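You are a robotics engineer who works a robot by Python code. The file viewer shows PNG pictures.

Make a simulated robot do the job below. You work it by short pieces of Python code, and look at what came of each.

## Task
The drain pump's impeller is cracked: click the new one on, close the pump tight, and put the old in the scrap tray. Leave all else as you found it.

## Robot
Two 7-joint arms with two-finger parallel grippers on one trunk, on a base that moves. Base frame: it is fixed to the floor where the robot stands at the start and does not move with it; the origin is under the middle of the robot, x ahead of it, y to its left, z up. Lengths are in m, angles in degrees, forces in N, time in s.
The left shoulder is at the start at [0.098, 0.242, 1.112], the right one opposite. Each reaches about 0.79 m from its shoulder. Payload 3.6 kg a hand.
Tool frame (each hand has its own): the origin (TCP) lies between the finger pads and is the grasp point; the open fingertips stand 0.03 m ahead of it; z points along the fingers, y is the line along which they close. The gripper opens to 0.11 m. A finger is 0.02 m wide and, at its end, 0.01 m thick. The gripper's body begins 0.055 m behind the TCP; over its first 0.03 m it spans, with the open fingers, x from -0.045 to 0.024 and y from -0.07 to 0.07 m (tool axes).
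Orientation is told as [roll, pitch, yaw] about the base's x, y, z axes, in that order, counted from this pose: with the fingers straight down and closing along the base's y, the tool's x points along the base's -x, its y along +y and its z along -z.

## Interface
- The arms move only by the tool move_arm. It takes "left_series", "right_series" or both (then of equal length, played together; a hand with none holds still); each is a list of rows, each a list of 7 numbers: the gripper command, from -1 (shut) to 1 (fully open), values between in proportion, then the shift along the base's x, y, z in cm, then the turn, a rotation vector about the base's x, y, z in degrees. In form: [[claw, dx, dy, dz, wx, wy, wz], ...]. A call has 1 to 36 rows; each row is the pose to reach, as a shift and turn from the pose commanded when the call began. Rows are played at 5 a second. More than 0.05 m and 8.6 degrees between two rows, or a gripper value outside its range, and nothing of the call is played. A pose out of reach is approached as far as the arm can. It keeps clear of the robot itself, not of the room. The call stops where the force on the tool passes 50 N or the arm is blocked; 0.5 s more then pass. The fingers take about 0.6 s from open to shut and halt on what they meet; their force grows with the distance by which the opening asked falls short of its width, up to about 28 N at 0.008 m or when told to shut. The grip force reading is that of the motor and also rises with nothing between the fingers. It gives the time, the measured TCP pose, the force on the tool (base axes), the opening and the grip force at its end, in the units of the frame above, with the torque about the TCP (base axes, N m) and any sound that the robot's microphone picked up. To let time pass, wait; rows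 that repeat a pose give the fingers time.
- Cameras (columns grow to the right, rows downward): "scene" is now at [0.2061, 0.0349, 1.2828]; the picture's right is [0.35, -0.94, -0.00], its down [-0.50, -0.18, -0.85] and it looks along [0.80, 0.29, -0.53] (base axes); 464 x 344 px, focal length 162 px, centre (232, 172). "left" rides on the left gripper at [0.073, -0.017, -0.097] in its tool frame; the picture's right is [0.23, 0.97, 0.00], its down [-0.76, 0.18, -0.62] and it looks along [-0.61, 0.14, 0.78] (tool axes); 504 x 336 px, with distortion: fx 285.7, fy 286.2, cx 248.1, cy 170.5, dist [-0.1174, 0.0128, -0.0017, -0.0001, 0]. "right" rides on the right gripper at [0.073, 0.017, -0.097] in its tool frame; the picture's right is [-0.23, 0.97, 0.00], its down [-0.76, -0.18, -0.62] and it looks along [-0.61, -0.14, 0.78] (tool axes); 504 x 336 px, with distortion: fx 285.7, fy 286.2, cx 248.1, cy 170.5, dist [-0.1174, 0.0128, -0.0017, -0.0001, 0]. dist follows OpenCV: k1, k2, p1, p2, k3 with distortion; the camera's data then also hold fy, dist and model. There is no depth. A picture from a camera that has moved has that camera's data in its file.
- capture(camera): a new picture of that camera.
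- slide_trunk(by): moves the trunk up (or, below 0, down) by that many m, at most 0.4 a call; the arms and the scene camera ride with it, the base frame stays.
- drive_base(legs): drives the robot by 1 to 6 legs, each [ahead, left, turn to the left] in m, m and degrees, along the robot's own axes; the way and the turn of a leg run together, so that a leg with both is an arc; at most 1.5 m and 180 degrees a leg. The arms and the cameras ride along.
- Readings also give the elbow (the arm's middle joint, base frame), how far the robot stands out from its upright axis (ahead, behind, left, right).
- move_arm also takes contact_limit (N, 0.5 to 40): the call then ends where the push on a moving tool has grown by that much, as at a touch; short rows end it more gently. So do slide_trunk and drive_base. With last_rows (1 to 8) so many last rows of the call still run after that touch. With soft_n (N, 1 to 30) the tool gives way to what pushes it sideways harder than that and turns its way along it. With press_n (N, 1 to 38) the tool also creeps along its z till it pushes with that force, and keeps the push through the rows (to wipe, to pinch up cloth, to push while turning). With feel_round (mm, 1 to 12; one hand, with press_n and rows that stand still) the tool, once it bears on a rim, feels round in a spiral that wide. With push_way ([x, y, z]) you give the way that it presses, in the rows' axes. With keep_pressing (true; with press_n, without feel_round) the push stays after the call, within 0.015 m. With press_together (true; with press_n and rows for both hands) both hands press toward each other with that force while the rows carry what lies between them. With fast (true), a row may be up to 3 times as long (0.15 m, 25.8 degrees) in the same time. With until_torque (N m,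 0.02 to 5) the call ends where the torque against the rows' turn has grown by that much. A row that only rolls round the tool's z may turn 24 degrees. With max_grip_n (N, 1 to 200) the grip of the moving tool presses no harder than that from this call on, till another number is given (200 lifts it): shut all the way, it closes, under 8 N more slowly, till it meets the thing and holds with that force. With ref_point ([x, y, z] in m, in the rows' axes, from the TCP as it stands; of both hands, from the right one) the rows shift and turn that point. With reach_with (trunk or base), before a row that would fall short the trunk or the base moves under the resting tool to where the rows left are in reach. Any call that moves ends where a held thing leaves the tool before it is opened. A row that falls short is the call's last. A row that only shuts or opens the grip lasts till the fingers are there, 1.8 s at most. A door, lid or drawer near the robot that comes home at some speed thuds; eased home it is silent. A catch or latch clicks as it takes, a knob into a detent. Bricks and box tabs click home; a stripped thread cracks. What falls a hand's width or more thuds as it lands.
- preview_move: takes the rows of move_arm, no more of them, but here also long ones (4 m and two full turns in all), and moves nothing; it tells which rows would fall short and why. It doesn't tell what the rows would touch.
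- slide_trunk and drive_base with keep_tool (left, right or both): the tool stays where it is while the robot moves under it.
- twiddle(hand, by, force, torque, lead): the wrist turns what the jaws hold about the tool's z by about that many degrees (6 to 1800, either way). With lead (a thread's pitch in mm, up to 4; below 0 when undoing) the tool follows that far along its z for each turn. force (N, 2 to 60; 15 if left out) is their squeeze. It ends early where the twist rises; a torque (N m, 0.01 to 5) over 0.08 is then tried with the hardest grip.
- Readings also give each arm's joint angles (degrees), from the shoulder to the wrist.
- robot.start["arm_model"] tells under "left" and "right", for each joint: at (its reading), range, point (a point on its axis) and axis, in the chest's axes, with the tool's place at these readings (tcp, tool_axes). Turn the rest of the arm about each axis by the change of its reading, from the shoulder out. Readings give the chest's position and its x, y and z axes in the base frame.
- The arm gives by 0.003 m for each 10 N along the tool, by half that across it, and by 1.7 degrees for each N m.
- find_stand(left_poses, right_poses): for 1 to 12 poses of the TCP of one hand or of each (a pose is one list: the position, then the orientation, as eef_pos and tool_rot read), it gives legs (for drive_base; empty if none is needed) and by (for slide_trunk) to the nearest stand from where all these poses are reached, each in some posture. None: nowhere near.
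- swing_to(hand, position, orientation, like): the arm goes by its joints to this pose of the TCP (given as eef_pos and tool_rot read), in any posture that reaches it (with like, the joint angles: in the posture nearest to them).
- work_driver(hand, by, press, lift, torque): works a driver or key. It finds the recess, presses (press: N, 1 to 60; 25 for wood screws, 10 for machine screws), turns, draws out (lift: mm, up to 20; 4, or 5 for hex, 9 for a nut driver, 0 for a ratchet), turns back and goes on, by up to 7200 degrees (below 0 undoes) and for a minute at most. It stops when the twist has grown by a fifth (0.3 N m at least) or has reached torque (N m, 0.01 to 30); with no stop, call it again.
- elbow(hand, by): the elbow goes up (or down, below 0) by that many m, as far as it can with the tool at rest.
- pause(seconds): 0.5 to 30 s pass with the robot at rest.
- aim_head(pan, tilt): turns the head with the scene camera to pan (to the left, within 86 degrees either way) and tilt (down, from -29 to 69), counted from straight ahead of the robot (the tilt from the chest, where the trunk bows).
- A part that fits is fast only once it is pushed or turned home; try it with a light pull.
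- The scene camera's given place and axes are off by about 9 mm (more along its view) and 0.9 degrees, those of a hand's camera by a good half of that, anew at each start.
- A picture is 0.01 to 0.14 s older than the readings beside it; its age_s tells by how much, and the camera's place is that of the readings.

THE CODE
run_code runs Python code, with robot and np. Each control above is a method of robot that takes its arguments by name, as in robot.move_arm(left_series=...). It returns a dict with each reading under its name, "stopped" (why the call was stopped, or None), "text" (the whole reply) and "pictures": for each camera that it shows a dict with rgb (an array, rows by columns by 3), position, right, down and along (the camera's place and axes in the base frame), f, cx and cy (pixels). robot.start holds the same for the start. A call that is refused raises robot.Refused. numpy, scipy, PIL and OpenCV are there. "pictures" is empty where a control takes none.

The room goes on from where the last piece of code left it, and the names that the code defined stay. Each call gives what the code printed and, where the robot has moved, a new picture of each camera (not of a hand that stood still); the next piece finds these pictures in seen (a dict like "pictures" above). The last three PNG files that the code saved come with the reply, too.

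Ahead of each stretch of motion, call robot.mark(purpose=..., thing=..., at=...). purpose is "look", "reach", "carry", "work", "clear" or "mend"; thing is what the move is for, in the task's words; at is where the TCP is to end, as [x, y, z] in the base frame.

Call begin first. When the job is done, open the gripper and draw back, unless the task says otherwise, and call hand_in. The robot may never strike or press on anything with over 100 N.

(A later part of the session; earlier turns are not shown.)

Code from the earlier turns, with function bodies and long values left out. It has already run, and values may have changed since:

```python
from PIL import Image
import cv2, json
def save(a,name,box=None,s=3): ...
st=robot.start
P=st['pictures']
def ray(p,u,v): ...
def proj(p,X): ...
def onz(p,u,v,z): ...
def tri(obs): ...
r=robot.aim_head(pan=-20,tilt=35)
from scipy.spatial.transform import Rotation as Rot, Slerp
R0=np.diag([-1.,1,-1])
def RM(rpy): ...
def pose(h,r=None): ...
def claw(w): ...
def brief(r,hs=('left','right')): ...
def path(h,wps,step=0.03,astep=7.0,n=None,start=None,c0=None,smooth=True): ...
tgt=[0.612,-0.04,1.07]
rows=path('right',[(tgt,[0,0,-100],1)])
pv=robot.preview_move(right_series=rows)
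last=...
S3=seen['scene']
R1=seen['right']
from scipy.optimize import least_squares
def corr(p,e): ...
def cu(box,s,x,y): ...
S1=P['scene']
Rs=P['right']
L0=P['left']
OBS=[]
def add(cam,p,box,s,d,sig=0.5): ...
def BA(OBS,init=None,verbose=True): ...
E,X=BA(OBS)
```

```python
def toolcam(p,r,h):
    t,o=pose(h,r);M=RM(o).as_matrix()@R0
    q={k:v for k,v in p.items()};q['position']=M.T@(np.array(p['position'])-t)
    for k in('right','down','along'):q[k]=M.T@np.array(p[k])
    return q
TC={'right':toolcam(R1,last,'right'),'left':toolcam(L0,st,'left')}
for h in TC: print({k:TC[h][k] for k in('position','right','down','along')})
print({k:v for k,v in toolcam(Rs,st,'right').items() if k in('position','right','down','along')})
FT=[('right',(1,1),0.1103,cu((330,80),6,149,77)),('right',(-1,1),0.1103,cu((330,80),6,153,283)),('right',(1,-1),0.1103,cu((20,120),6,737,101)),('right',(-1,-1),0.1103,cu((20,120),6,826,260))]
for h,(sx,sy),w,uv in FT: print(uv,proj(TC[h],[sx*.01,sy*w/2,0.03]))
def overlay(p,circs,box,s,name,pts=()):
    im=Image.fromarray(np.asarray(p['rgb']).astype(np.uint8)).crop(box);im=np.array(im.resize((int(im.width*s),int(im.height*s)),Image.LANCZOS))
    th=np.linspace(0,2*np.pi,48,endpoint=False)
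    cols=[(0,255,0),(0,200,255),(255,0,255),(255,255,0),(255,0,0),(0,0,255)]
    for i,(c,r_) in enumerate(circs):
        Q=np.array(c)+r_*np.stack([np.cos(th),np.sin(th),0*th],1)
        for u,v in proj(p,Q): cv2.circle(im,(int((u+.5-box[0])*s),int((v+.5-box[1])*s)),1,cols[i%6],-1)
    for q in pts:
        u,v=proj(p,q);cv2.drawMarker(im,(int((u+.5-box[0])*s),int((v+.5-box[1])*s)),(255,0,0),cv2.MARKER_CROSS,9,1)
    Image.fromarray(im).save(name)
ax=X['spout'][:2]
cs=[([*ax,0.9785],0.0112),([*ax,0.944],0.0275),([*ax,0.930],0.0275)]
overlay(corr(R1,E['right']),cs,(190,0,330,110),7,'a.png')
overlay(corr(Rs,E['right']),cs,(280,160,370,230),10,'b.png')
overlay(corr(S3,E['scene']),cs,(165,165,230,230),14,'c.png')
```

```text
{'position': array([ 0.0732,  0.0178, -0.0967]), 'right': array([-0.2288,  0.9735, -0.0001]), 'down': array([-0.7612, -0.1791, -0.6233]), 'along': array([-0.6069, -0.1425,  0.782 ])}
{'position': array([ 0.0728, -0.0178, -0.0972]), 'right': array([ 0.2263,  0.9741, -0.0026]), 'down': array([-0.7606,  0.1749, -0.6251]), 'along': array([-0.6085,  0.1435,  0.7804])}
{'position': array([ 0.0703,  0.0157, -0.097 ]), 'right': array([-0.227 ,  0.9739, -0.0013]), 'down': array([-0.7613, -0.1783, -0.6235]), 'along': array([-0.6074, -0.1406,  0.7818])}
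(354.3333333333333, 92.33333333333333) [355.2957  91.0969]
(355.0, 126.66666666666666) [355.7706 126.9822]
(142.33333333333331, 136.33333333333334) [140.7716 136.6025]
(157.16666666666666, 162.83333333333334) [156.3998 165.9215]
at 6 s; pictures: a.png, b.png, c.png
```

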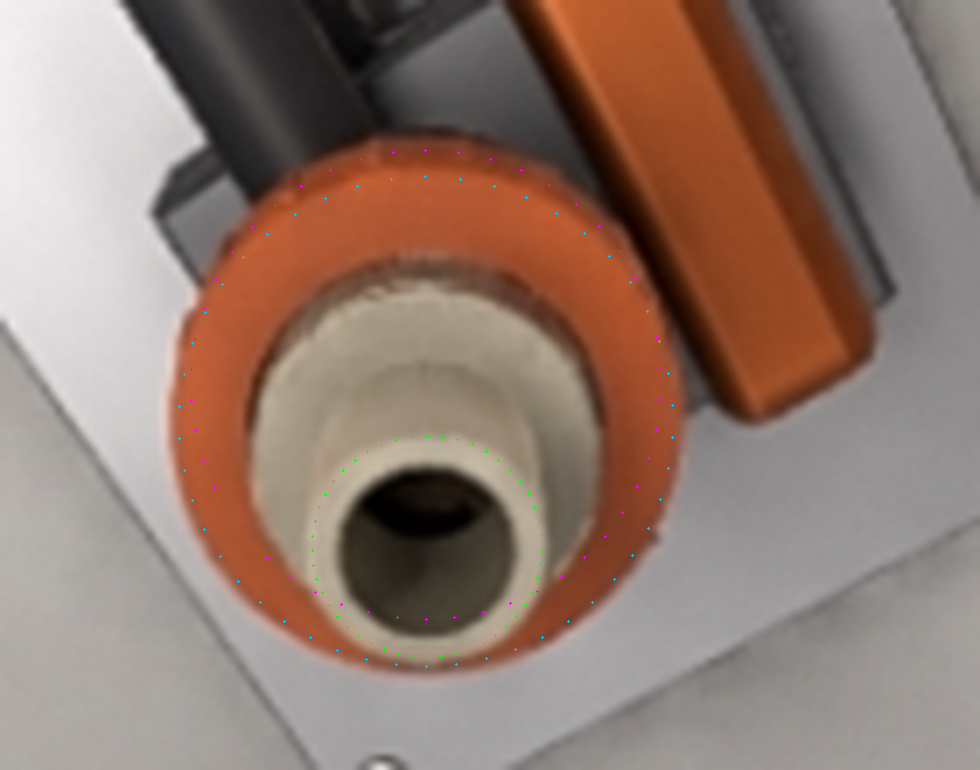

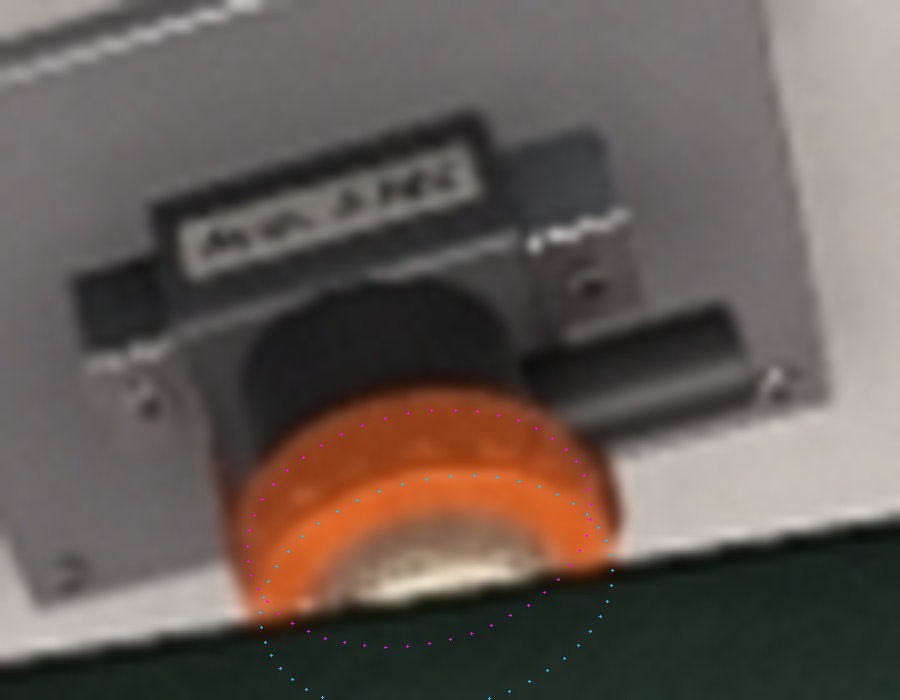

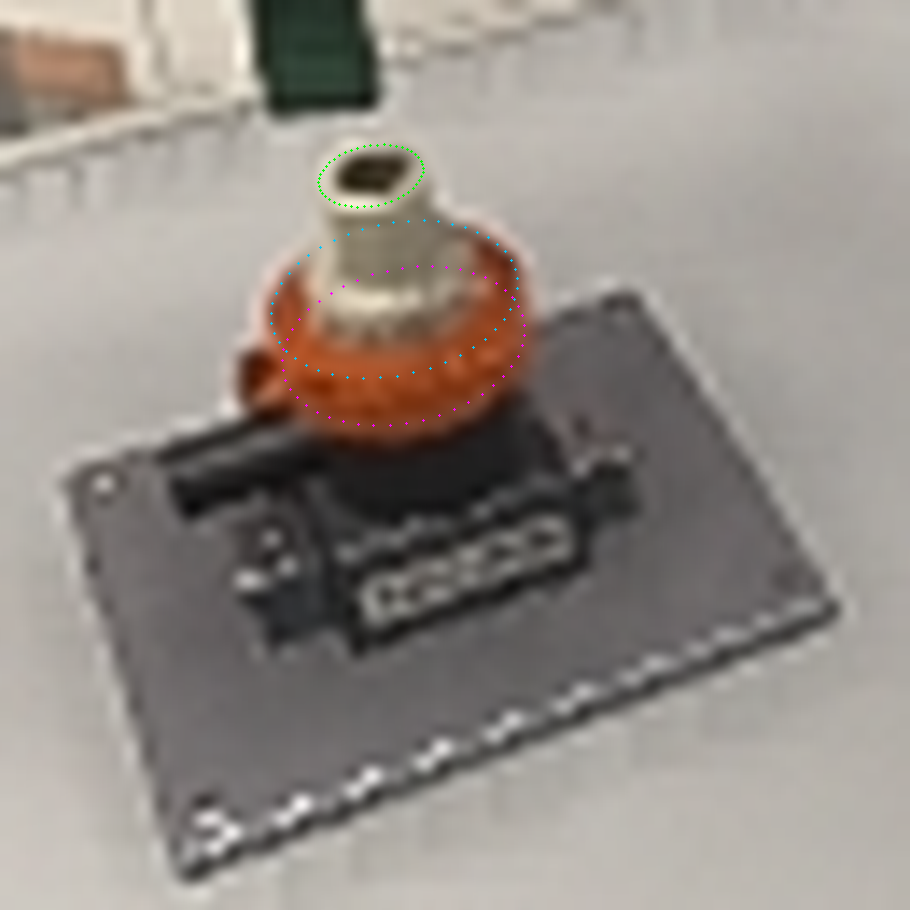

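```python
def BA(OBS,verbose=True):
    names=sorted({o[2] for o in OBS});cams=['scene','right','left']
    X0=[]
    for k in names:
        ob=[(o[1],*o[3]) for o in OBS if o[2]==k]
        X0.append(tri(ob)[0] if len(ob)>1 else onz(*ob[0],0.86))
    def res(x):
        E={c:x[6*i:6*i+6] for i,c in enumerate(cams)};X={k:x[18+3*i:21+3*i] for i,k in enumerate(names)}
        fw,fy,fz=x[-3:]
        r=[(proj(corr(p,E[c]),X[k])-uv)/sg for c,p,k,uv,sg in OBS]
        for h,(sx,sy),w,uv in FT: r.append((proj(corr(TC[h],E[h]),[sx*(.01+fw),sy*(w/2+fy),0.03+fz])-uv)/0.8)
        r.append(x[-3:]/np.array([.001,.0005,.0015]))
        r.append(E['scene']/np.array([.004,.004,.008,.009,.009,.009]))
        for c in('right','left'): r.append(E[c]/np.array([.0025,.0025,.004,.005,.005,.005]))
        for pre in 'sc':
            zs=np.array([X[k][2] for k in names if len(k)==3 and k[0]==pre]);r.append((zs-zs.mean())/0.0002)
        return np.concatenate(r)
    s=least_squares(res,np.concatenate([np.zeros(18)]+X0+[np.zeros(3)]),x_scale=0.001)
    C=np.sqrt(np.diag(np.linalg.pinv(s.jac.T@s.jac)))
    E={c:s.x[6*i:6*i+6] for i,c in enumerate(cams)};X={k:s.x[18+3*i:21+3*i] for i,k in enumerate(names)}
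    if verbose:
        print('cost',s.cost,len(s.fun),'finger',s.x[-3:]);print(E)
        for i,k in enumerate(names): print(k,X[k],C[18+3*i:21+3*i])
    return E,X
for h,sg in(('right',1),('left',-1)):
    TC[h]['position']=np.array([0.073,sg*0.0172,-0.097]);TC[h]['right']=np.array([-sg*0.2279,0.9737,0]);TC[h]['down']=np.array([-0.7612,-sg*0.1783,-0.6235]);TC[h]['along']=np.array([-0.6071,-sg*0.1421,0.7818])
def fixcam(p,r,h):
    A=np.stack([p['right'],p['down'],p['along']],1);B=np.stack([TC[h][k] for k in('right','down','along')],1)
    M=A@np.linalg.inv(B);q=dict(p);q['position']=pose(h,r)[0]+M@TC[h]['position'];print('cam shift',q['position']-p['position']);return q
Rs['position']=fixcam(Rs,st,'right')['position']
E,X=BA(OBS)
tgt=[X['spout'][0],X['spout'][1],0.995]
robot.mark(purpose='reach',thing='pump ring',at=[tgt[0],tgt[1],0.958])
last=robot.move_arm(right_series=path('right',[(tgt,[0,0,-135],claw(0.085))],c0=1,step=0.02));brief(last,['right'])
CMD={'right':(np.array(tgt),np.array([0,0,-135.]))}
```

```text
cam shift [-0.0028  0.0013  0.    ]
cost 9.085263460737925 85 finger [-0.0005 -0.     -0.0004]
{'scene': array([-0.0049,  0.005 , -0.0035, -0.0117, -0.0113,  0.0061]), 'right': array([ 0.0009, -0.0004, -0.002 , -0.0049, -0.003 , -0.0042]), 'left': array([-0.,  0., -0.,  0., -0., -0.])}
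cFL [0.6764 0.0513 0.8577] [0.0016 0.0011 0.0022]
cFR [ 0.6992 -0.1045  0.8577] [0.0008 0.0007 0.0022]
cNL [0.5449 0.0318 0.8577] [0.0011 0.0009 0.0022]
cNR [ 0.5677 -0.1243  0.8577] [0.0006 0.0006 0.0022]
sFL [0.6683 0.0405 0.8588] [0.0018 0.0012 0.0021]
sFR [ 0.6891 -0.0981  0.8588] [0.0008 0.0007 0.0021]
sNL [0.5545 0.0238 0.8588] [0.0007 0.0008 0.0021]
sNR [ 0.5749 -0.115   0.8588] [0.0006 0.0006 0.0021]
spout [ 0.6154 -0.038   0.9764] [0.0005 0.0007 0.0022]
t 8.2 stopped: None
  right pos [0.6165, -0.0382, 0.9952] rot [0.5, 0.0, -135.3] F [0.2, -0.4, -0.5] T [-0.01, 0.01, -0.03] w 0.0865 g 0.0 
    q [109.8, 4.7, -88.0, 54.7, -126.2, 118.6, -34.5] elbow [0.409, -0.2381, 1.1495]
  >> right joints allow a turn about the tool's z of: [220.0, -140.0]
at 8 s; pictures: scene, right
```

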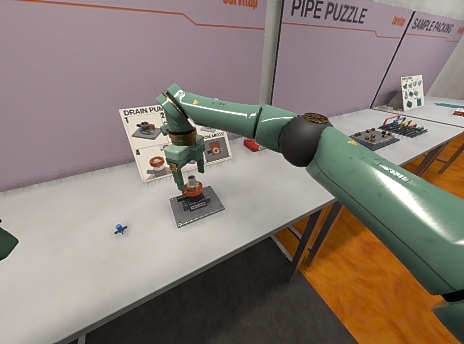

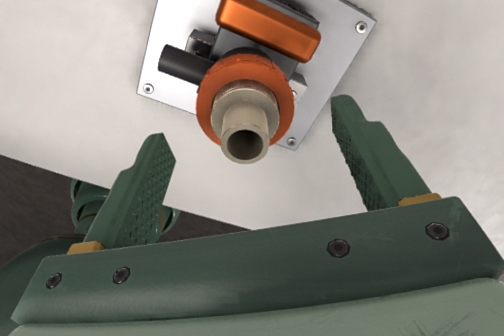

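```python
R2=seen['right'];S4=seen['scene'];fixcam(R2,last,'right')
save(R2['rgb'],'a.png',(130,10,310,175),6)
save(R2['rgb'],'b.png',(270,0,400,160),6)
```

```text
cam shift [-0.001  -0.0005 -0.0015]
at 8 s; pictures: a.png, b.png
```

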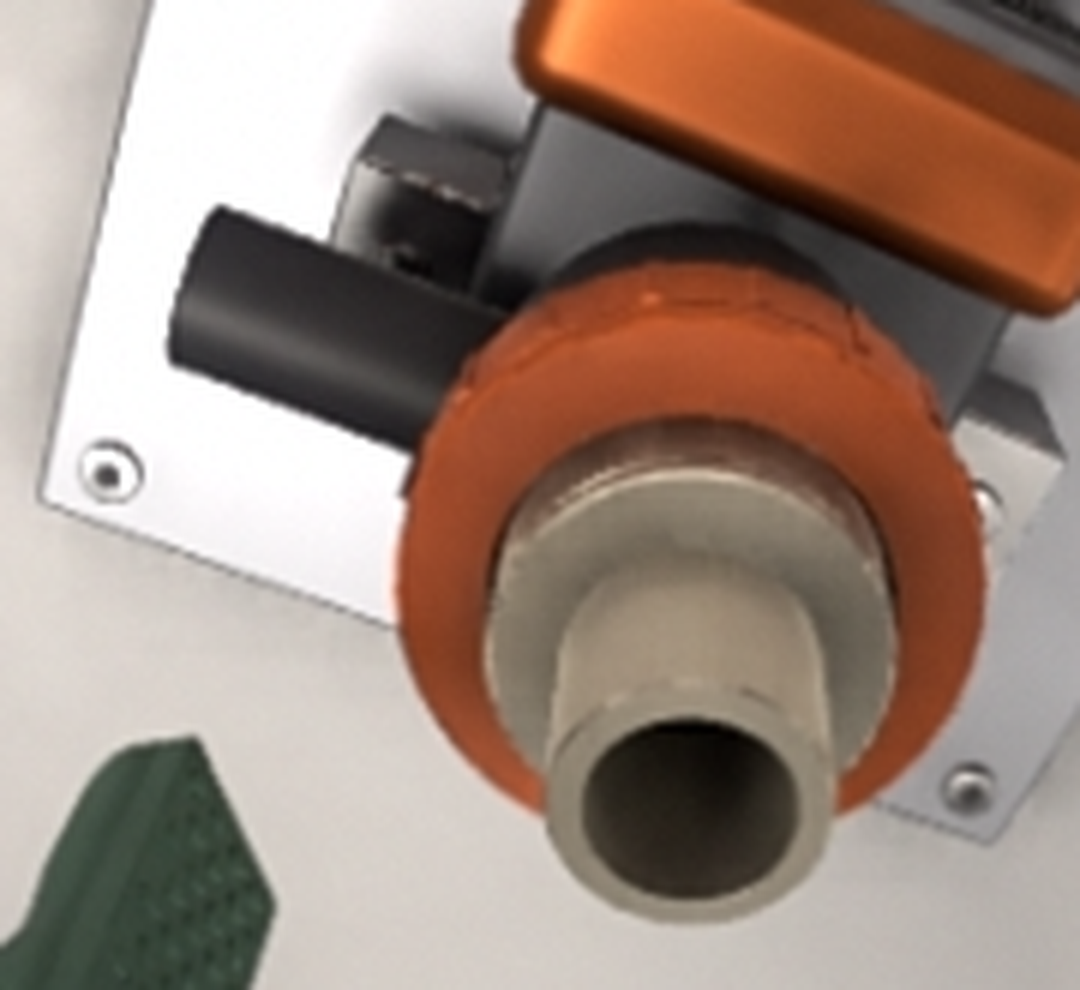

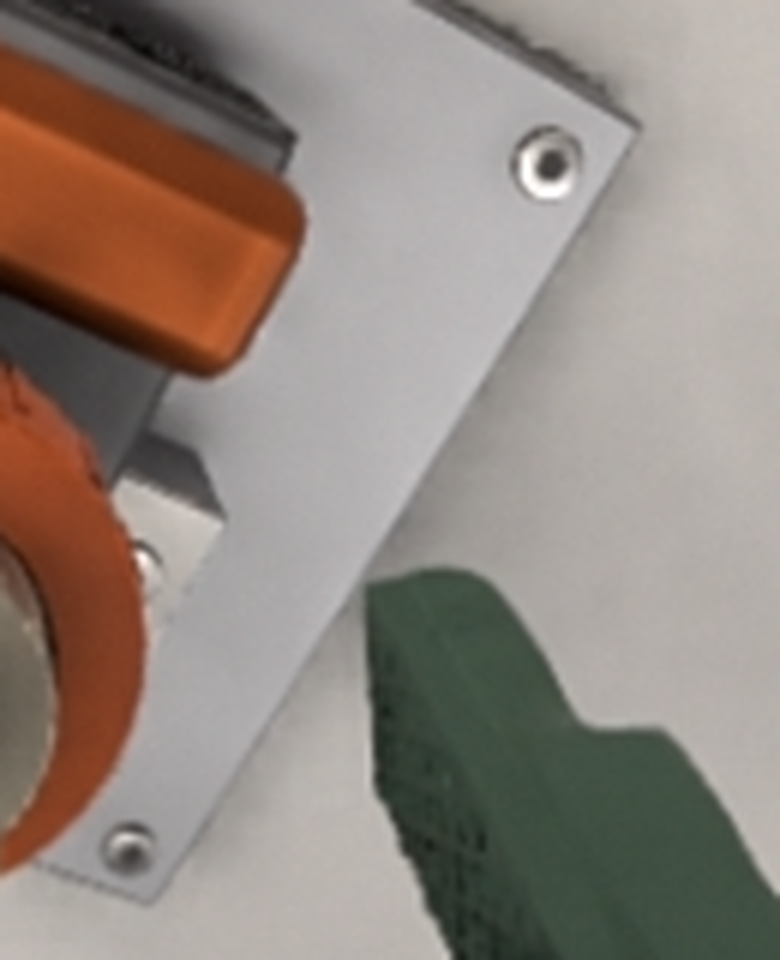

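```python
add('right',R2,(130,10),6,dict(sNL=(108,474),cNL=(41,499),sNR=(968,792),cNR=(992,843),spout=(690,809)),0.4)
add('right',R2,(270,0),6,dict(sFR=(549,164),cFR=(641,127)),0.4)
FT+=[('right',(1,-1),0.0865,cu((130,10),6,196,735)),('right',(-1,-1),0.0865,cu((130,10),6,277,905)),('right',(1,1),0.0865,cu((270,0),6,365,582)),('right',(-1,1),0.0865,cu((270,0),6,375,790))]
E,X=BA(OBS)
raw=(R1['position'].copy(),R2['position'].copy())
R2['position']=fixcam(R2,last,'right')['position']
R1['position']=fixcam(R1,{'right_eef_pos':[0.6121,-0.041,1.0695],'right_tool_rot':[0,0,0]},'right')['position']
E,X=BA(OBS)
ax=X['spout'][:2];zs=X['spout'][2]
cs=[([*ax,zs],0.0115),([*ax,zs-0.035],0.029),([*ax,zs-0.053],0.030),([*ax,zs-0.025],0.019)]
overlay(corr(R2,E['right']),cs,(150,30,310,175),6,'a.png')
overlay(corr(Rs,E['right']),cs,(280,160,370,230),10,'b.png')
overlay(corr(S4,E['scene']),cs,(155,150,230,230),12,'c.png')
```

```text
cost 25.633848660395003 107 finger [-0.0004 -0.0001 -0.0005]
{'scene': array([-0.0059,  0.0043, -0.0046, -0.0101, -0.0098,  0.0056]), 'right': array([ 0.0007, -0.0008, -0.0016, -0.0069, -0.0016, -0.0004]), 'left': array([-0., -0., -0.,  0.,  0., -0.])}
cFL [0.6777 0.0514 0.8587] [0.0014 0.0009 0.0017]
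cFR [ 0.7005 -0.1056  0.8587] [0.0005 0.0005 0.0017]
cNL [0.5456 0.0324 0.8587] [0.0006 0.0004 0.0016]
cNR [ 0.5685 -0.1246  0.8587] [0.0004 0.0004 0.0017]
sFL [0.6692 0.0405 0.86  ] [0.0017 0.0011 0.0017]
sFR [ 0.6901 -0.0983  0.86  ] [0.0005 0.0005 0.0017]
sNL [0.5553 0.0242 0.8601] [0.0006 0.0004 0.0017]
sNR [ 0.5753 -0.1147  0.86  ] [0.0004 0.0004 0.0017]
spout [ 0.6158 -0.0377  0.9777] [0.0004 0.0004 0.0016]
cam shift [-0.001  -0.0005 -0.0015]
cam shift [-0.0005 -0.0001  0.0004]
cost 18.748194018318152 107 finger [-0.0004  0.0001 -0.0005]
{'scene': array([-0.0056,  0.005 , -0.004 , -0.0109, -0.0101,  0.0059]), 'right': array([ 0.0009, -0.0004, -0.0019, -0.0045, -0.0024, -0.0012]), 'left': array([ 0., -0.,  0., -0., -0., -0.])}
cFL [0.677  0.0514 0.8579] [0.0014 0.0009 0.0017]
cFR [ 0.6999 -0.1055  0.8579] [0.0005 0.0005 0.0017]
cNL [0.5451 0.0322 0.8579] [0.0006 0.0004 0.0016]
cNR [ 0.568  -0.1246  0.8579] [0.0004 0.0004 0.0017]
sFL [0.6687 0.0406 0.8591] [0.0017 0.0011 0.0017]
sFR [ 0.6895 -0.0983  0.8591] [0.0005 0.0004 0.0017]
sNL [0.5546 0.0243 0.8592] [0.0006 0.0004 0.0017]
sNR [ 0.5748 -0.1147  0.8591] [0.0004 0.0004 0.0017]
spout [ 0.6152 -0.0379  0.9769] [0.0004 0.0004 0.0016]
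at 8 s; pictures: a.png, b.png, c.png
```

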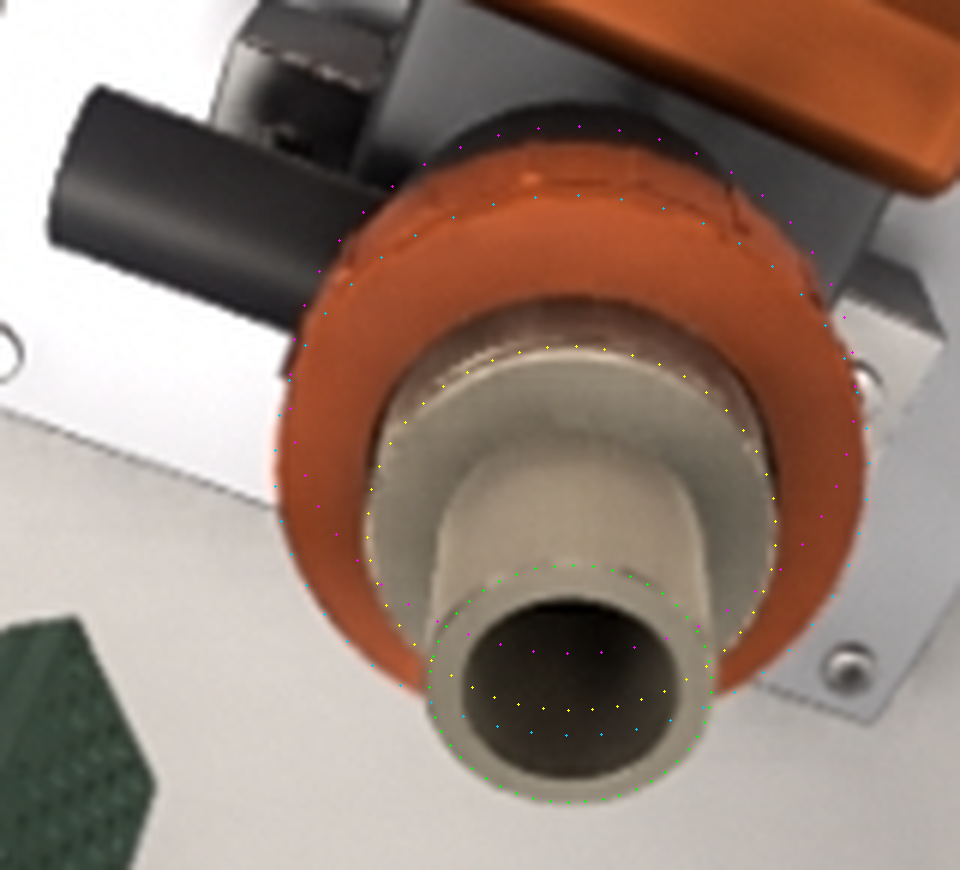

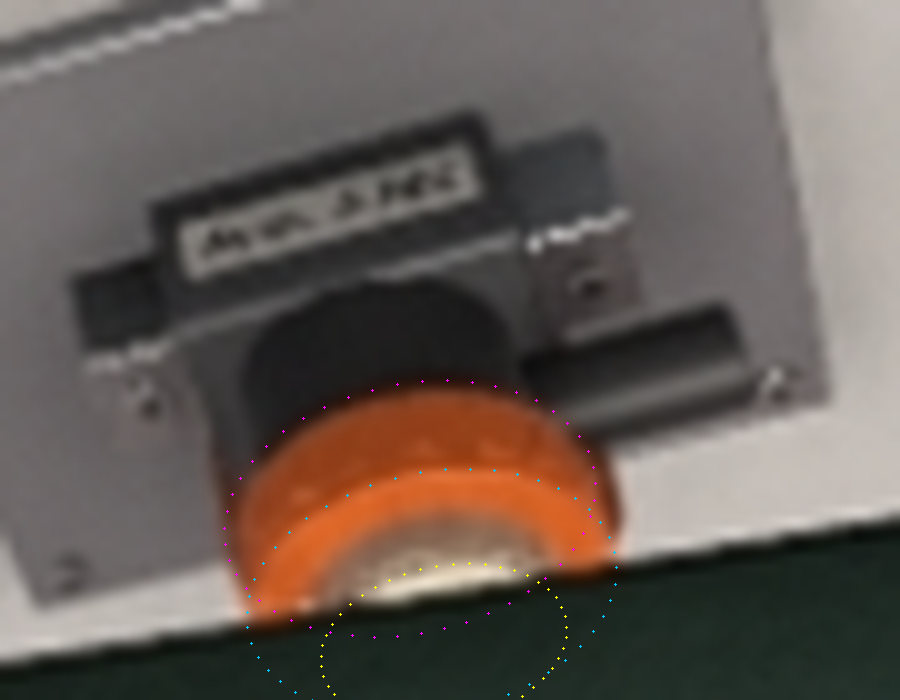

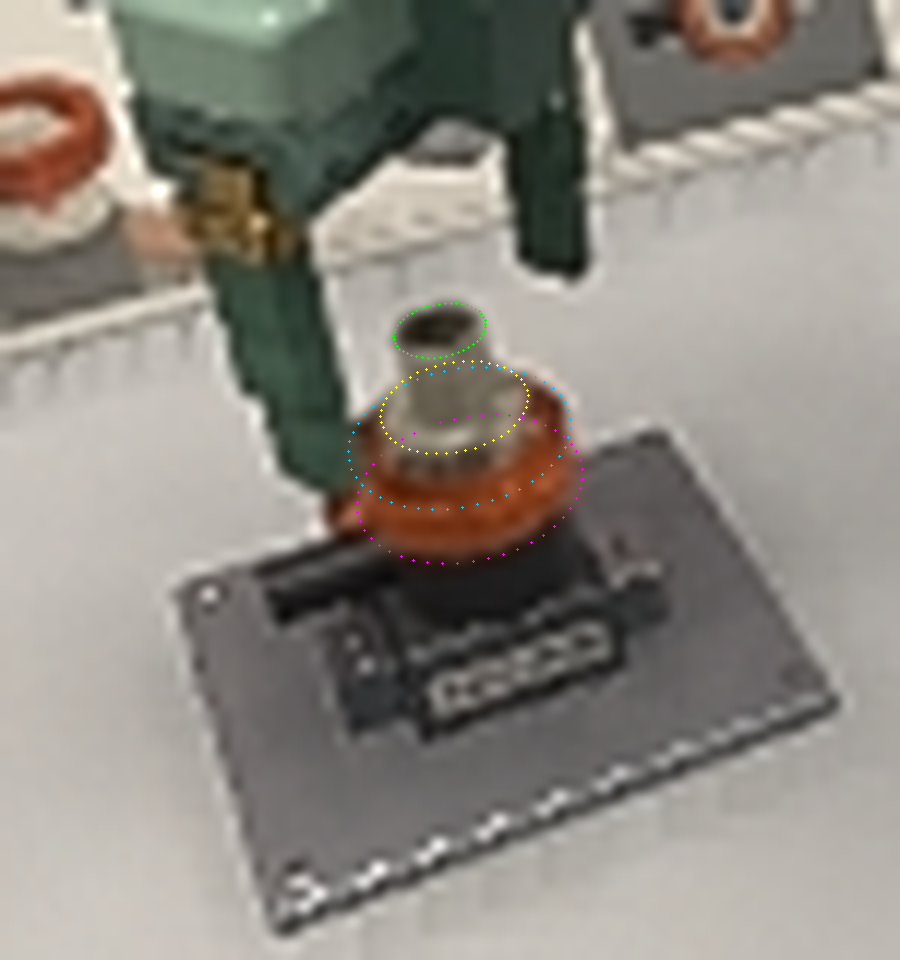

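```python
Rc=lambda p:corr(p,E['right']);Sc=lambda p:corr(p,E['scene']);Lc=lambda p:corr(p,E['left'])
print('outlet end',tri([(Rc(R2),*cu((150,30),6,77,165)),(Rc(Rs),*cu((280,160),10,745,355)),(Sc(S4),*cu((155,150),12,265,595))]))
print('coil corner',tri([(Rc(R2),*cu((270,0),6,215,350)),(Rc(R1),*cu((150,0),5,738,283))]))
AX=np.array([0.6153,-0.0379])
# commanded poses, tracked from the rows played so far
p1=np.array([0.612,-0.04,1.07])+(np.array(st['right_eef_pos'])-np.array(r['right_eef_pos']))*0.5
cp=np.array(tgt)+(p1-np.array([0.6121,-0.041,1.0695]))
co=(RM([0,0,-135])*RM([-0.3,-0.2,-99.7]).inv()*RM([0,0,-100])).as_euler('xyz',degrees=True)
CMD={'right':(cp,co),'left':pose('left')};print(CMD)
def upd(h,row):
    p,o=CMD[h];CMD[h]=(p+np.array(row[1:4])/100,(Rot.from_rotvec(row[4:],degrees=True)*RM(o)).as_euler('xyz',degrees=True))
def go(h,wps,c0=None,step=0.03,astep=7.0,n=None,extra=None,smooth=True,**kw):
    global last
    rows=path(h,wps,step=step,astep=astep,n=n,start=CMD[h],c0=c0,smooth=smooth)
    for c in (extra or []): rows.append([c]+rows[-1][1:])
    last=robot.move_arm(**{h+'_series':rows},**kw)
    if last['stopped'] or 'press_n' in kw or 'soft_n' in kw: CMD[h]=pose(h)
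    else: upd(h,rows[-1])
    brief(last,[h]);print('  cmd',CMD[h])
    return last
```

```text
outlet end (array([0.607 , 0.0194, 0.9098]), [0.0005, 0.0006, 0.0003])
coil corner (array([ 0.6519, -0.0639,  0.8959]), [0.0002, 0.0002])
{'right': (array([ 0.6152, -0.037 ,  0.9954]), array([   0.299 ,    0.2016, -135.299 ])), 'left': (array([0.3519, 0.2149, 1.1541]), array([-0.2,  0.1,  0.1]))}
at 8 s; pictures: none, as the robot has not moved
```

```python
robot.mark(purpose='reach',thing='pump ring',at=[*AX,0.955])
go('right',[([AX[0]-0.0005,AX[1]+0.0007,0.955],[0,0,-135],claw(0.072))],c0=claw(0.085),step=0.012,extra=[claw(0.072),-1,-1],contact_limit=15)
```

```text
t 11.2 stopped: None
  right pos [0.615, -0.0379, 0.9559] rot [0.2, 0.0, -135.1] F [-1.0, 1.6, -0.2] T [-0.03, -0.02, -0.05] w 0.0566 g 27.5 
    q [105.4, 5.5, -88.1, 56.6, -126.9, 114.5, -31.7] elbow [0.4102, -0.2466, 1.1312]
  >> right joints allow a turn about the tool's z of: [220.0, -140.0]
  cmd (array([ 0.6148, -0.0372,  0.955 ]), array([   0.,    0., -135.]))
at 11 s; pictures: scene, right
```

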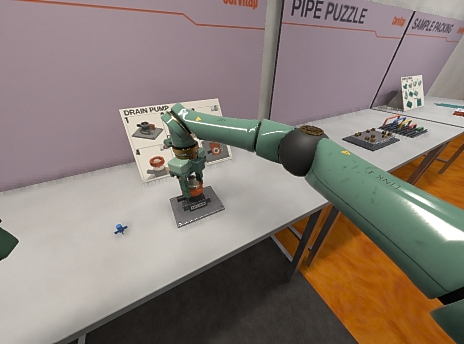

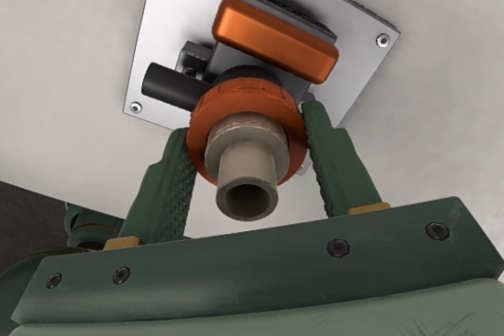

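```python
R3=fixcam(seen['right'],last,'right');S5=seen['scene'];r3=last
save(R3['rgb'],'a.png',(165,55,335,230),6)
robot.mark(purpose='work',thing='pump ring',at=[*AX,0.955])
go('right',[(CMD['right'][0],[0,0,-129],-1)],n=3)
```

```text
cam shift [-0.0004 -0.0021 -0.0002]
t 12.1 stopped: None
  right pos [0.615, -0.0379, 0.9559] rot [0.2, -0.1, -129.7] F [-1.6, 1.6, -0.5] T [0.02, -0.05, -0.35] w 0.0566 g 28.0 
    q [104.8, 5.4, -87.0, 56.5, -128.4, 115.3, -37.5] elbow [0.413, -0.2421, 1.1248]
  >> right joints allow a turn about the tool's z of: [220.0, -140.0]
  cmd (array([ 0.6148, -0.0372,  0.955 ]), array([   0.,    0., -129.]))
at 12 s; pictures: scene, right, a.png
```

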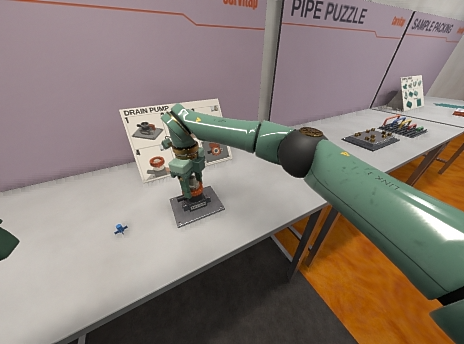

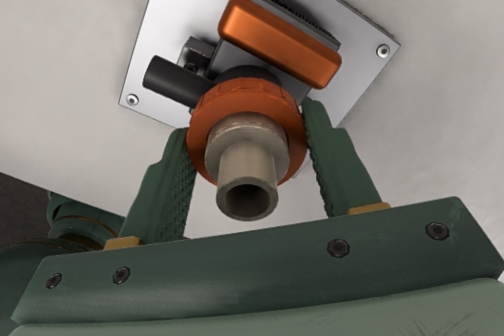

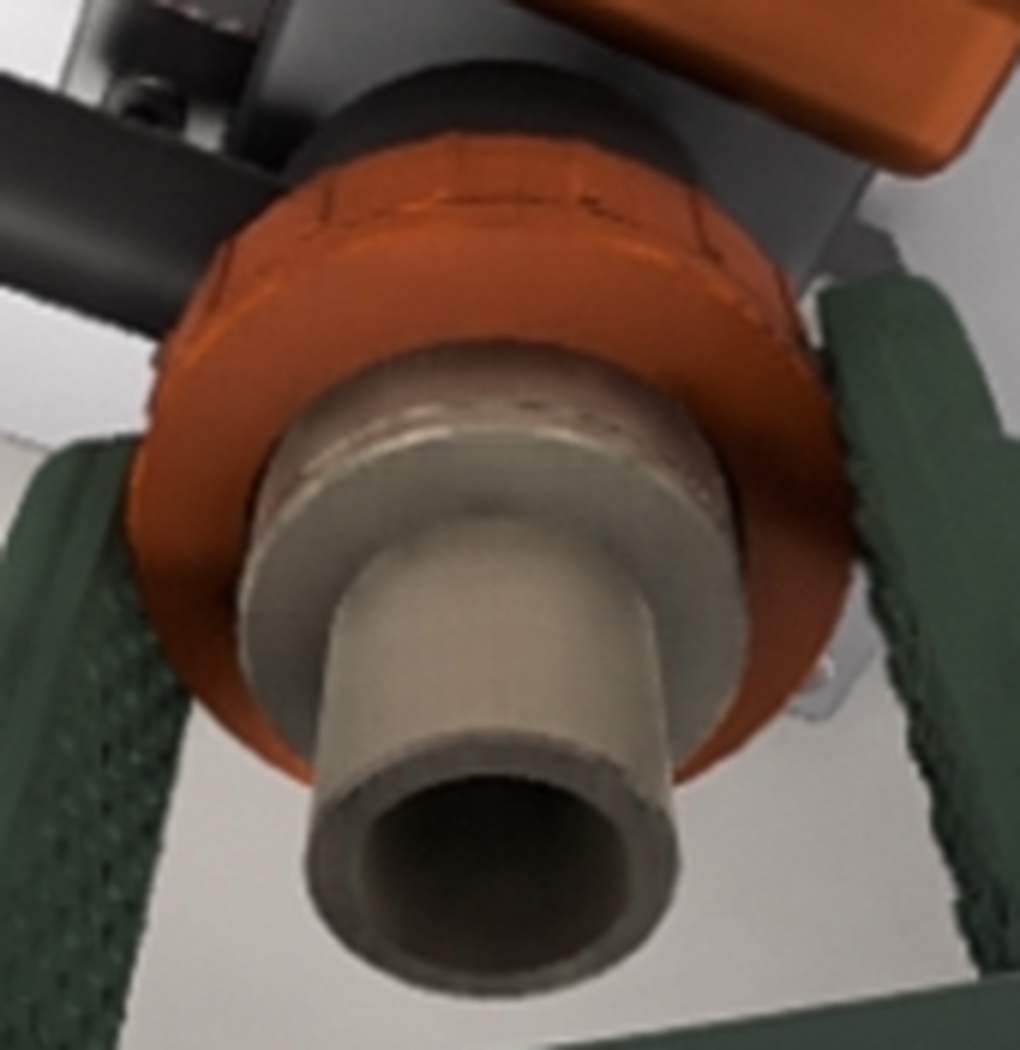

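```python
robot.mark(purpose='work',thing='pump ring',at=[*AX,0.962])
last=robot.twiddle(hand='right',by=-900,force=20,torque=1.0,lead=-3)
brief(last,['right'])
```

```text
t 48.8 stopped: None
  right pos [0.6145, -0.0372, 0.9634] rot [0.3, -0.5, -129.1] F [-0.3, 0.0, 0.4] T [-0.03, 0.0, 0.01] w 0.0719 g 0.0 
    q [116.3, 3.5, -109.0, 55.9, -99.9, 100.7, -33.2] elbow [0.403, -0.2323, 1.179]
  >> fingers rolled: -900.0
  >> strokes: 7
at 49 s; pictures: scene, right
```

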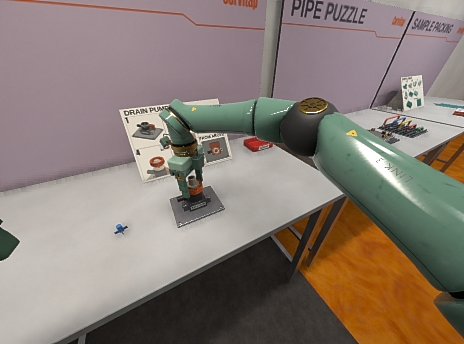

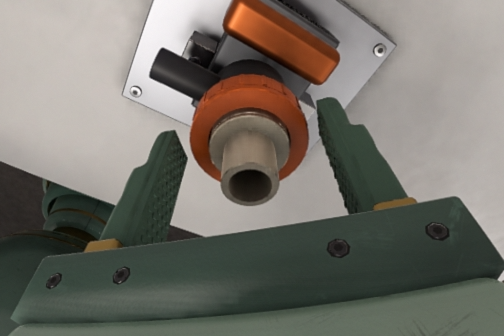

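```python
print(last['text'])
R4=fixcam(seen['right'],last,'right');CMD['right']=pose('right')
def fitcirc(p,pts,fix):
    """fit centre (x,y,z) and r of a level circle to pixels; fix: dict of known ones"""
    keys=[k for k in 'xyzr' if k not in fix];x0=dict(x=AX[0],y=AX[1],z=0.94,r=0.02)
    def f(v):
        d={**x0,**dict(zip(keys,v)),**fix}
        return [np.linalg.norm(onz(p,u,v_,d['z'])[:2]-[d['x'],d['y']])-d['r'] for u,v_ in pts]
    s=least_squares(f,[x0[k] for k in keys],x_scale=0.001,xtol=1e-12,ftol=1e-12,gtol=1e-14)
    return {k:round(float(v),4) for k,v in zip(keys,s.x)},float(np.abs(s.fun).max().round(5))
cs=[([*AX,zs],0.0115),([*AX,0.942],0.029),([*AX,0.942],0.0195),([*AX,zs-0.025],0.019)]
overlay(Rc(R3),cs,(165,55,335,230),6,'a.png')
cs=[([*AX,zs],0.0115),([*AX,0.947],0.029),([*AX,0.947],0.0195),([*AX,zs-0.025],0.019)]
overlay(Rc(R4),cs,(165,45,335,220),6,'b.png')
```

```text
clock: 48.8
left_eef_pos: [0.3519, 0.2151, 1.1535]
left_tool_rot: [-0.2, 0.1, 0.1]
left_wrist_force: [-0.4, -0.8, 0.4]
left_mean force: [-0.1, 0.25, -0.2]
left_ft_torque: [0.0, 0.0, 0.02]
left_gripper_width: 0.1099
left_grasp_force: 0.1
left_joint angles: [132.6, 51.8, -75.4, 121.6, -107.9, 142.7, -156.5]
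left_elbow: [0.2805, 0.4676, 1.2302]
right_eef_pos: [0.6145, -0.0372, 0.9634]
right_tool_rot: [0.3, -0.5, -129.1]
right_wrist_force: [-0.3, 0.0, 0.4]
right_mean force: [0.06, -0.77, -1.38]
right_ft_torque: [-0.03, 0.0, 0.01]
right_gripper_width: 0.0719
right_grasp_force: 0.0
right_joint angles: [116.3, 3.5, -109.0, 55.9, -99.9, 100.7, -33.2]
right_elbow: [0.403, -0.2323, 1.179]
trunk travel left (down, up): [-0.23, 0.533]
robot x, y, heading: [-0.0026, 0.0009, -0.3]
stands out: [0.7, 0.27, 0.537, 0.309]
chest position: [0.0787, -0.0002, 1.1166]
chest axes: [[0.9759, 0.0001, -0.218], [-0.0001, 1.0, -0.0001], [0.218, 0.0001, 0.9759]]
head pan, tilt: [-19.9, 34.9]
fingers rolled: -900.0
strokes: 7
cam shift [-0.001  -0.0001 -0.0006]
at 49 s; pictures: a.png, b.png
```

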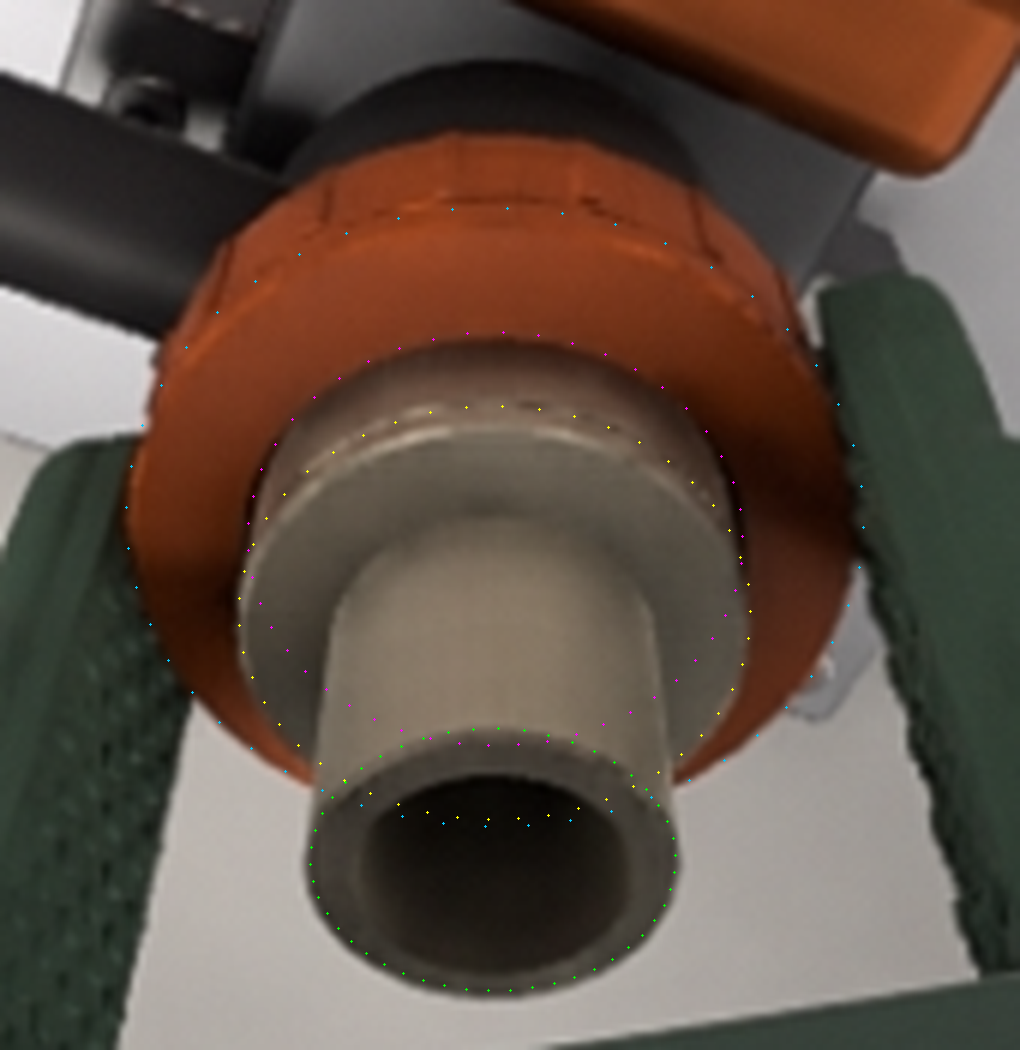

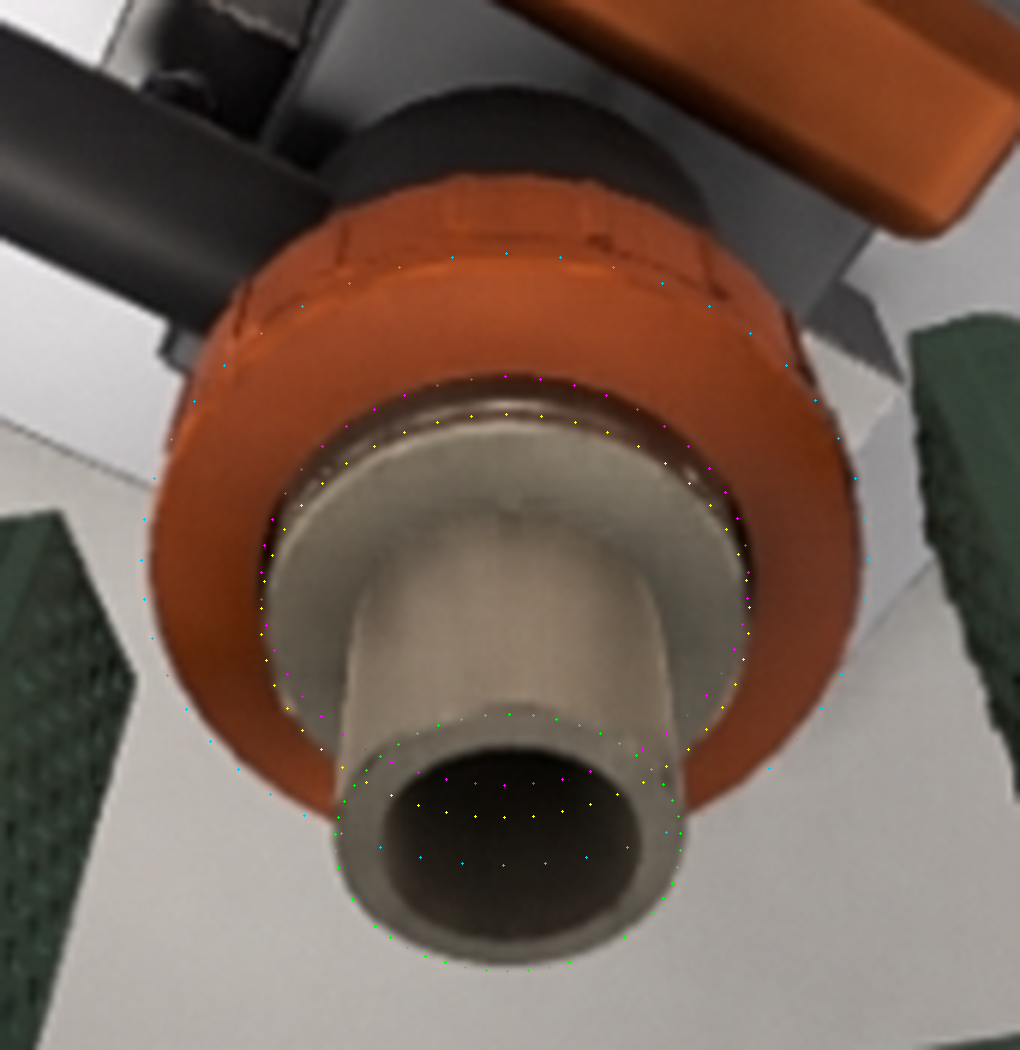

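```python
robot.mark(purpose='work',thing='pump ring',at=[*AX,0.966])
last=robot.twiddle(hand='right',by=-400,force=20,lead=-2)
brief(last,['right'])
```

```text
t 61.2 stopped: it has come off its thread and is still held
  right pos [0.6147, -0.0366, 0.969] rot [0.0, -0.1, -8.9] F [0.5, 0.5, -0.5] T [0.03, -0.02, -0.01] w 0.0571 g 16.4 
    q [118.5, 3.0, -112.6, 55.9, -94.7, 98.3, -153.3] elbow [0.4001, -0.2308, 1.1878]
  >> fingers rolled: -300.0
  >> strokes: 3
  >> stopped: it has come off its thread and is still held
at 61 s; pictures: scene, right
```

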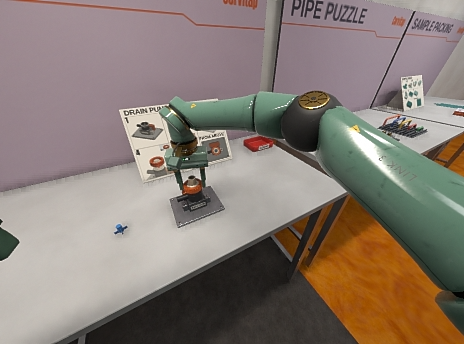

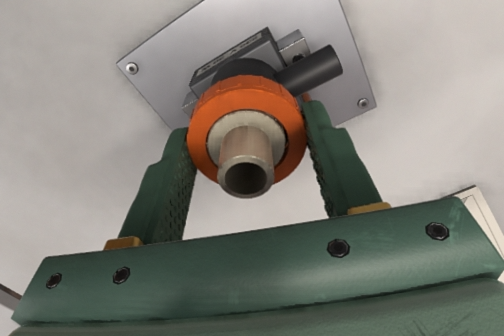

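```python
R5=fixcam(seen['right'],last,'right');r5=last;RING_OFF=pose('right');CMD['right']=pose('right')
cs=[([*AX,zs],0.0115),([*AX,0.953],0.029),([*AX,0.953],0.0195),([*AX,zs-0.025],0.019)]
overlay(Rc(R5),cs,(110,30,385,220),4,'a.png',[X[k] for k in X])
p=CMD['right'][0]
print(robot.find_stand(left_poses=[[*AX,0.97,0,0,90],[*AX,1.06,0,0,90],[0.59,0.196,0.9,0,0,90]],right_poses=[[*AX,0.96,0,0,-60]]))
robot.mark(purpose='carry',thing='pump ring',at=[0.45,-0.25,1.07])
rows=[[-1,0,0,dz,0,0,0] for dz in(0.3,0.9,1.8,3.0,4.5,6.0)]
more=path('right',[([p[0]-0.02,p[1]-0.025,1.055],[0,0,-9],-1),([0.45,-0.25,1.07],[0,0,-9],-1)],start=(p+[0,0,0.06],CMD['right'][1]),step=0.035)
for m in more: m[3]+=6.0
rows+=more
last=robot.move_arm(right_series=rows);brief(last,['right']);upd('right',rows[-1])
```

```text
cam shift [-0.0024  0.0005 -0.001 ]
{'stopped': None, 'text': 'legs: [[0.15, -0.075, 0.0]]\nby: 0.0', 'legs': [[0.15, -0.075, 0.0]], 'by': 0.0, 'pictures': {}}
t 65.0 stopped: None
  right pos [0.4495, -0.2507, 1.0696] rot [0.0, -0.1, -8.9] F [0.3, -0.1, 0.7] T [0.0, -0.02, -0.02] w 0.0572 g 27.5 
    q [145.6, 52.0, -115.6, 112.8, -98.1, 108.8, -151.1] elbow [0.2623, -0.4701, 1.2476]
  >> right joints allow a turn about the tool's z of: [350.0, -20.0]
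at 65 s; pictures: scene, right, a.png
```

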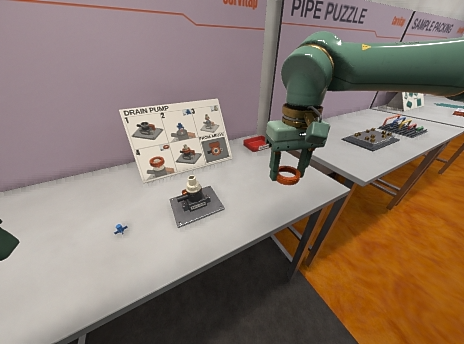

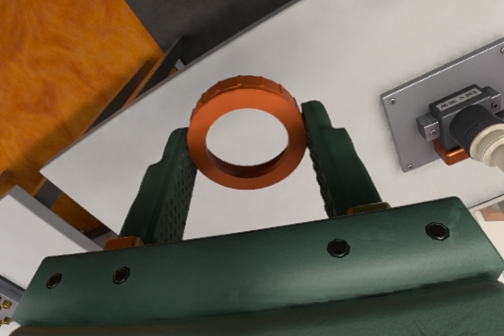

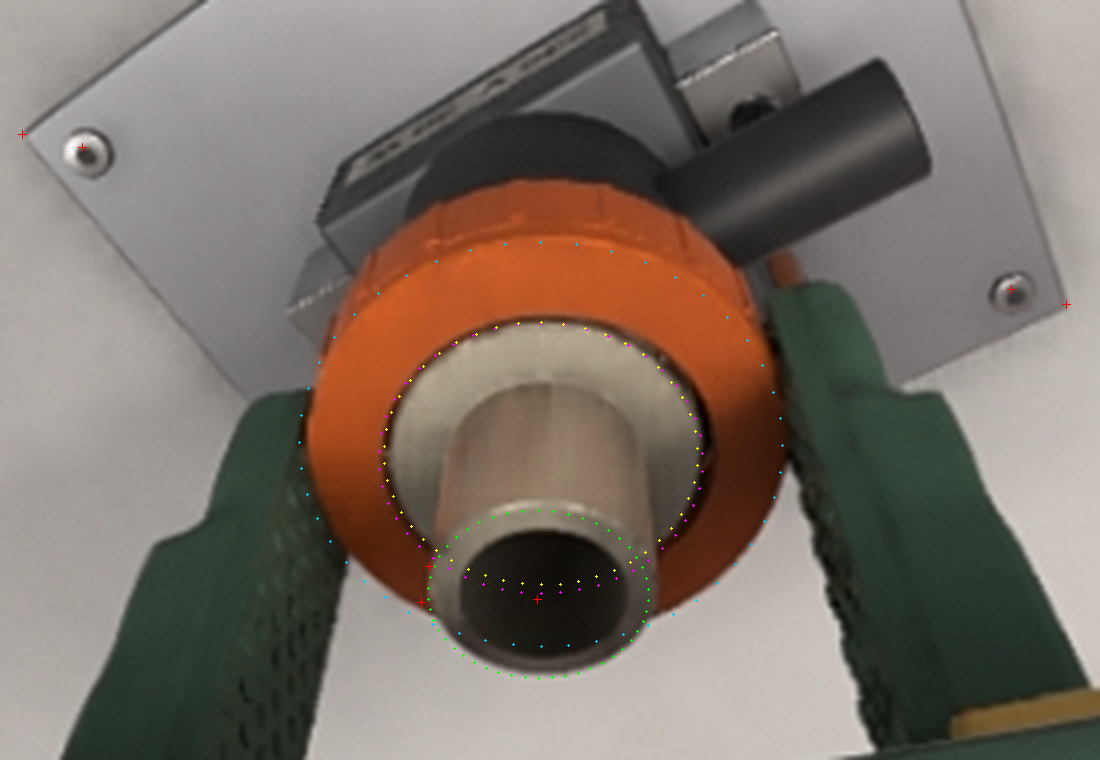

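```python
R6=fixcam(seen['right'],last,'right');S6=seen['scene']
for z in (0.2,0.3,0.5,0.7,0.85):
    print(z,onz(Rc(R1),82,110,z),onz(Rc(R1),108,110,z),onz(Rc(R2),179,215,z),onz(Rc(R2),70,182,z),onz(Rc(R1),25,160,z),onz(Rc(R2),50,238,z))
save(S6['rgb'],'a.png',(165,165,230,230),14)
save(R6['rgb'],'b.png',(374,50,504,190),7)
```

```text
cam shift [-0.0023  0.0006  0.0002]
0.2 [-0.1485 -0.1643  0.2   ] [-0.0504 -0.2089  0.2   ] [-0.3152 -0.2418  0.2   ] [-0.3816  0.2491  0.2   ] [-0.5965 -0.2394  0.2   ] [-0.8727  0.2874  0.2   ]
0.3 [-0.0667 -0.1443  0.3   ] [ 0.0213 -0.1842  0.3   ] [-0.2036 -0.2146  0.3   ] [-0.2626  0.2214  0.3   ] [-0.4683 -0.2116  0.3   ] [-0.6988  0.2555  0.3   ]
0.5 [ 0.097  -0.1043  0.5   ] [ 0.1647 -0.135   0.5   ] [ 0.0194 -0.1601  0.5   ] [-0.0247  0.166   0.5   ] [-0.212  -0.1561  0.5   ] [-0.351   0.1915  0.5   ]
0.7 [ 0.2607 -0.0642  0.7   ] [ 0.3081 -0.0858  0.7   ] [ 0.2424 -0.1056  0.7   ] [0.2132 0.1106 0.7   ] [ 0.0443 -0.1005  0.7   ] [-0.0032  0.1275  0.7   ]
0.85 [ 0.3835 -0.0342  0.85  ] [ 0.4157 -0.0488  0.85  ] [ 0.4097 -0.0648  0.85  ] [0.3916 0.0691 0.85  ] [ 0.2365 -0.0588  0.85  ] [0.2577 0.0796 0.85  ]
at 65 s; pictures: a.png, b.png
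```

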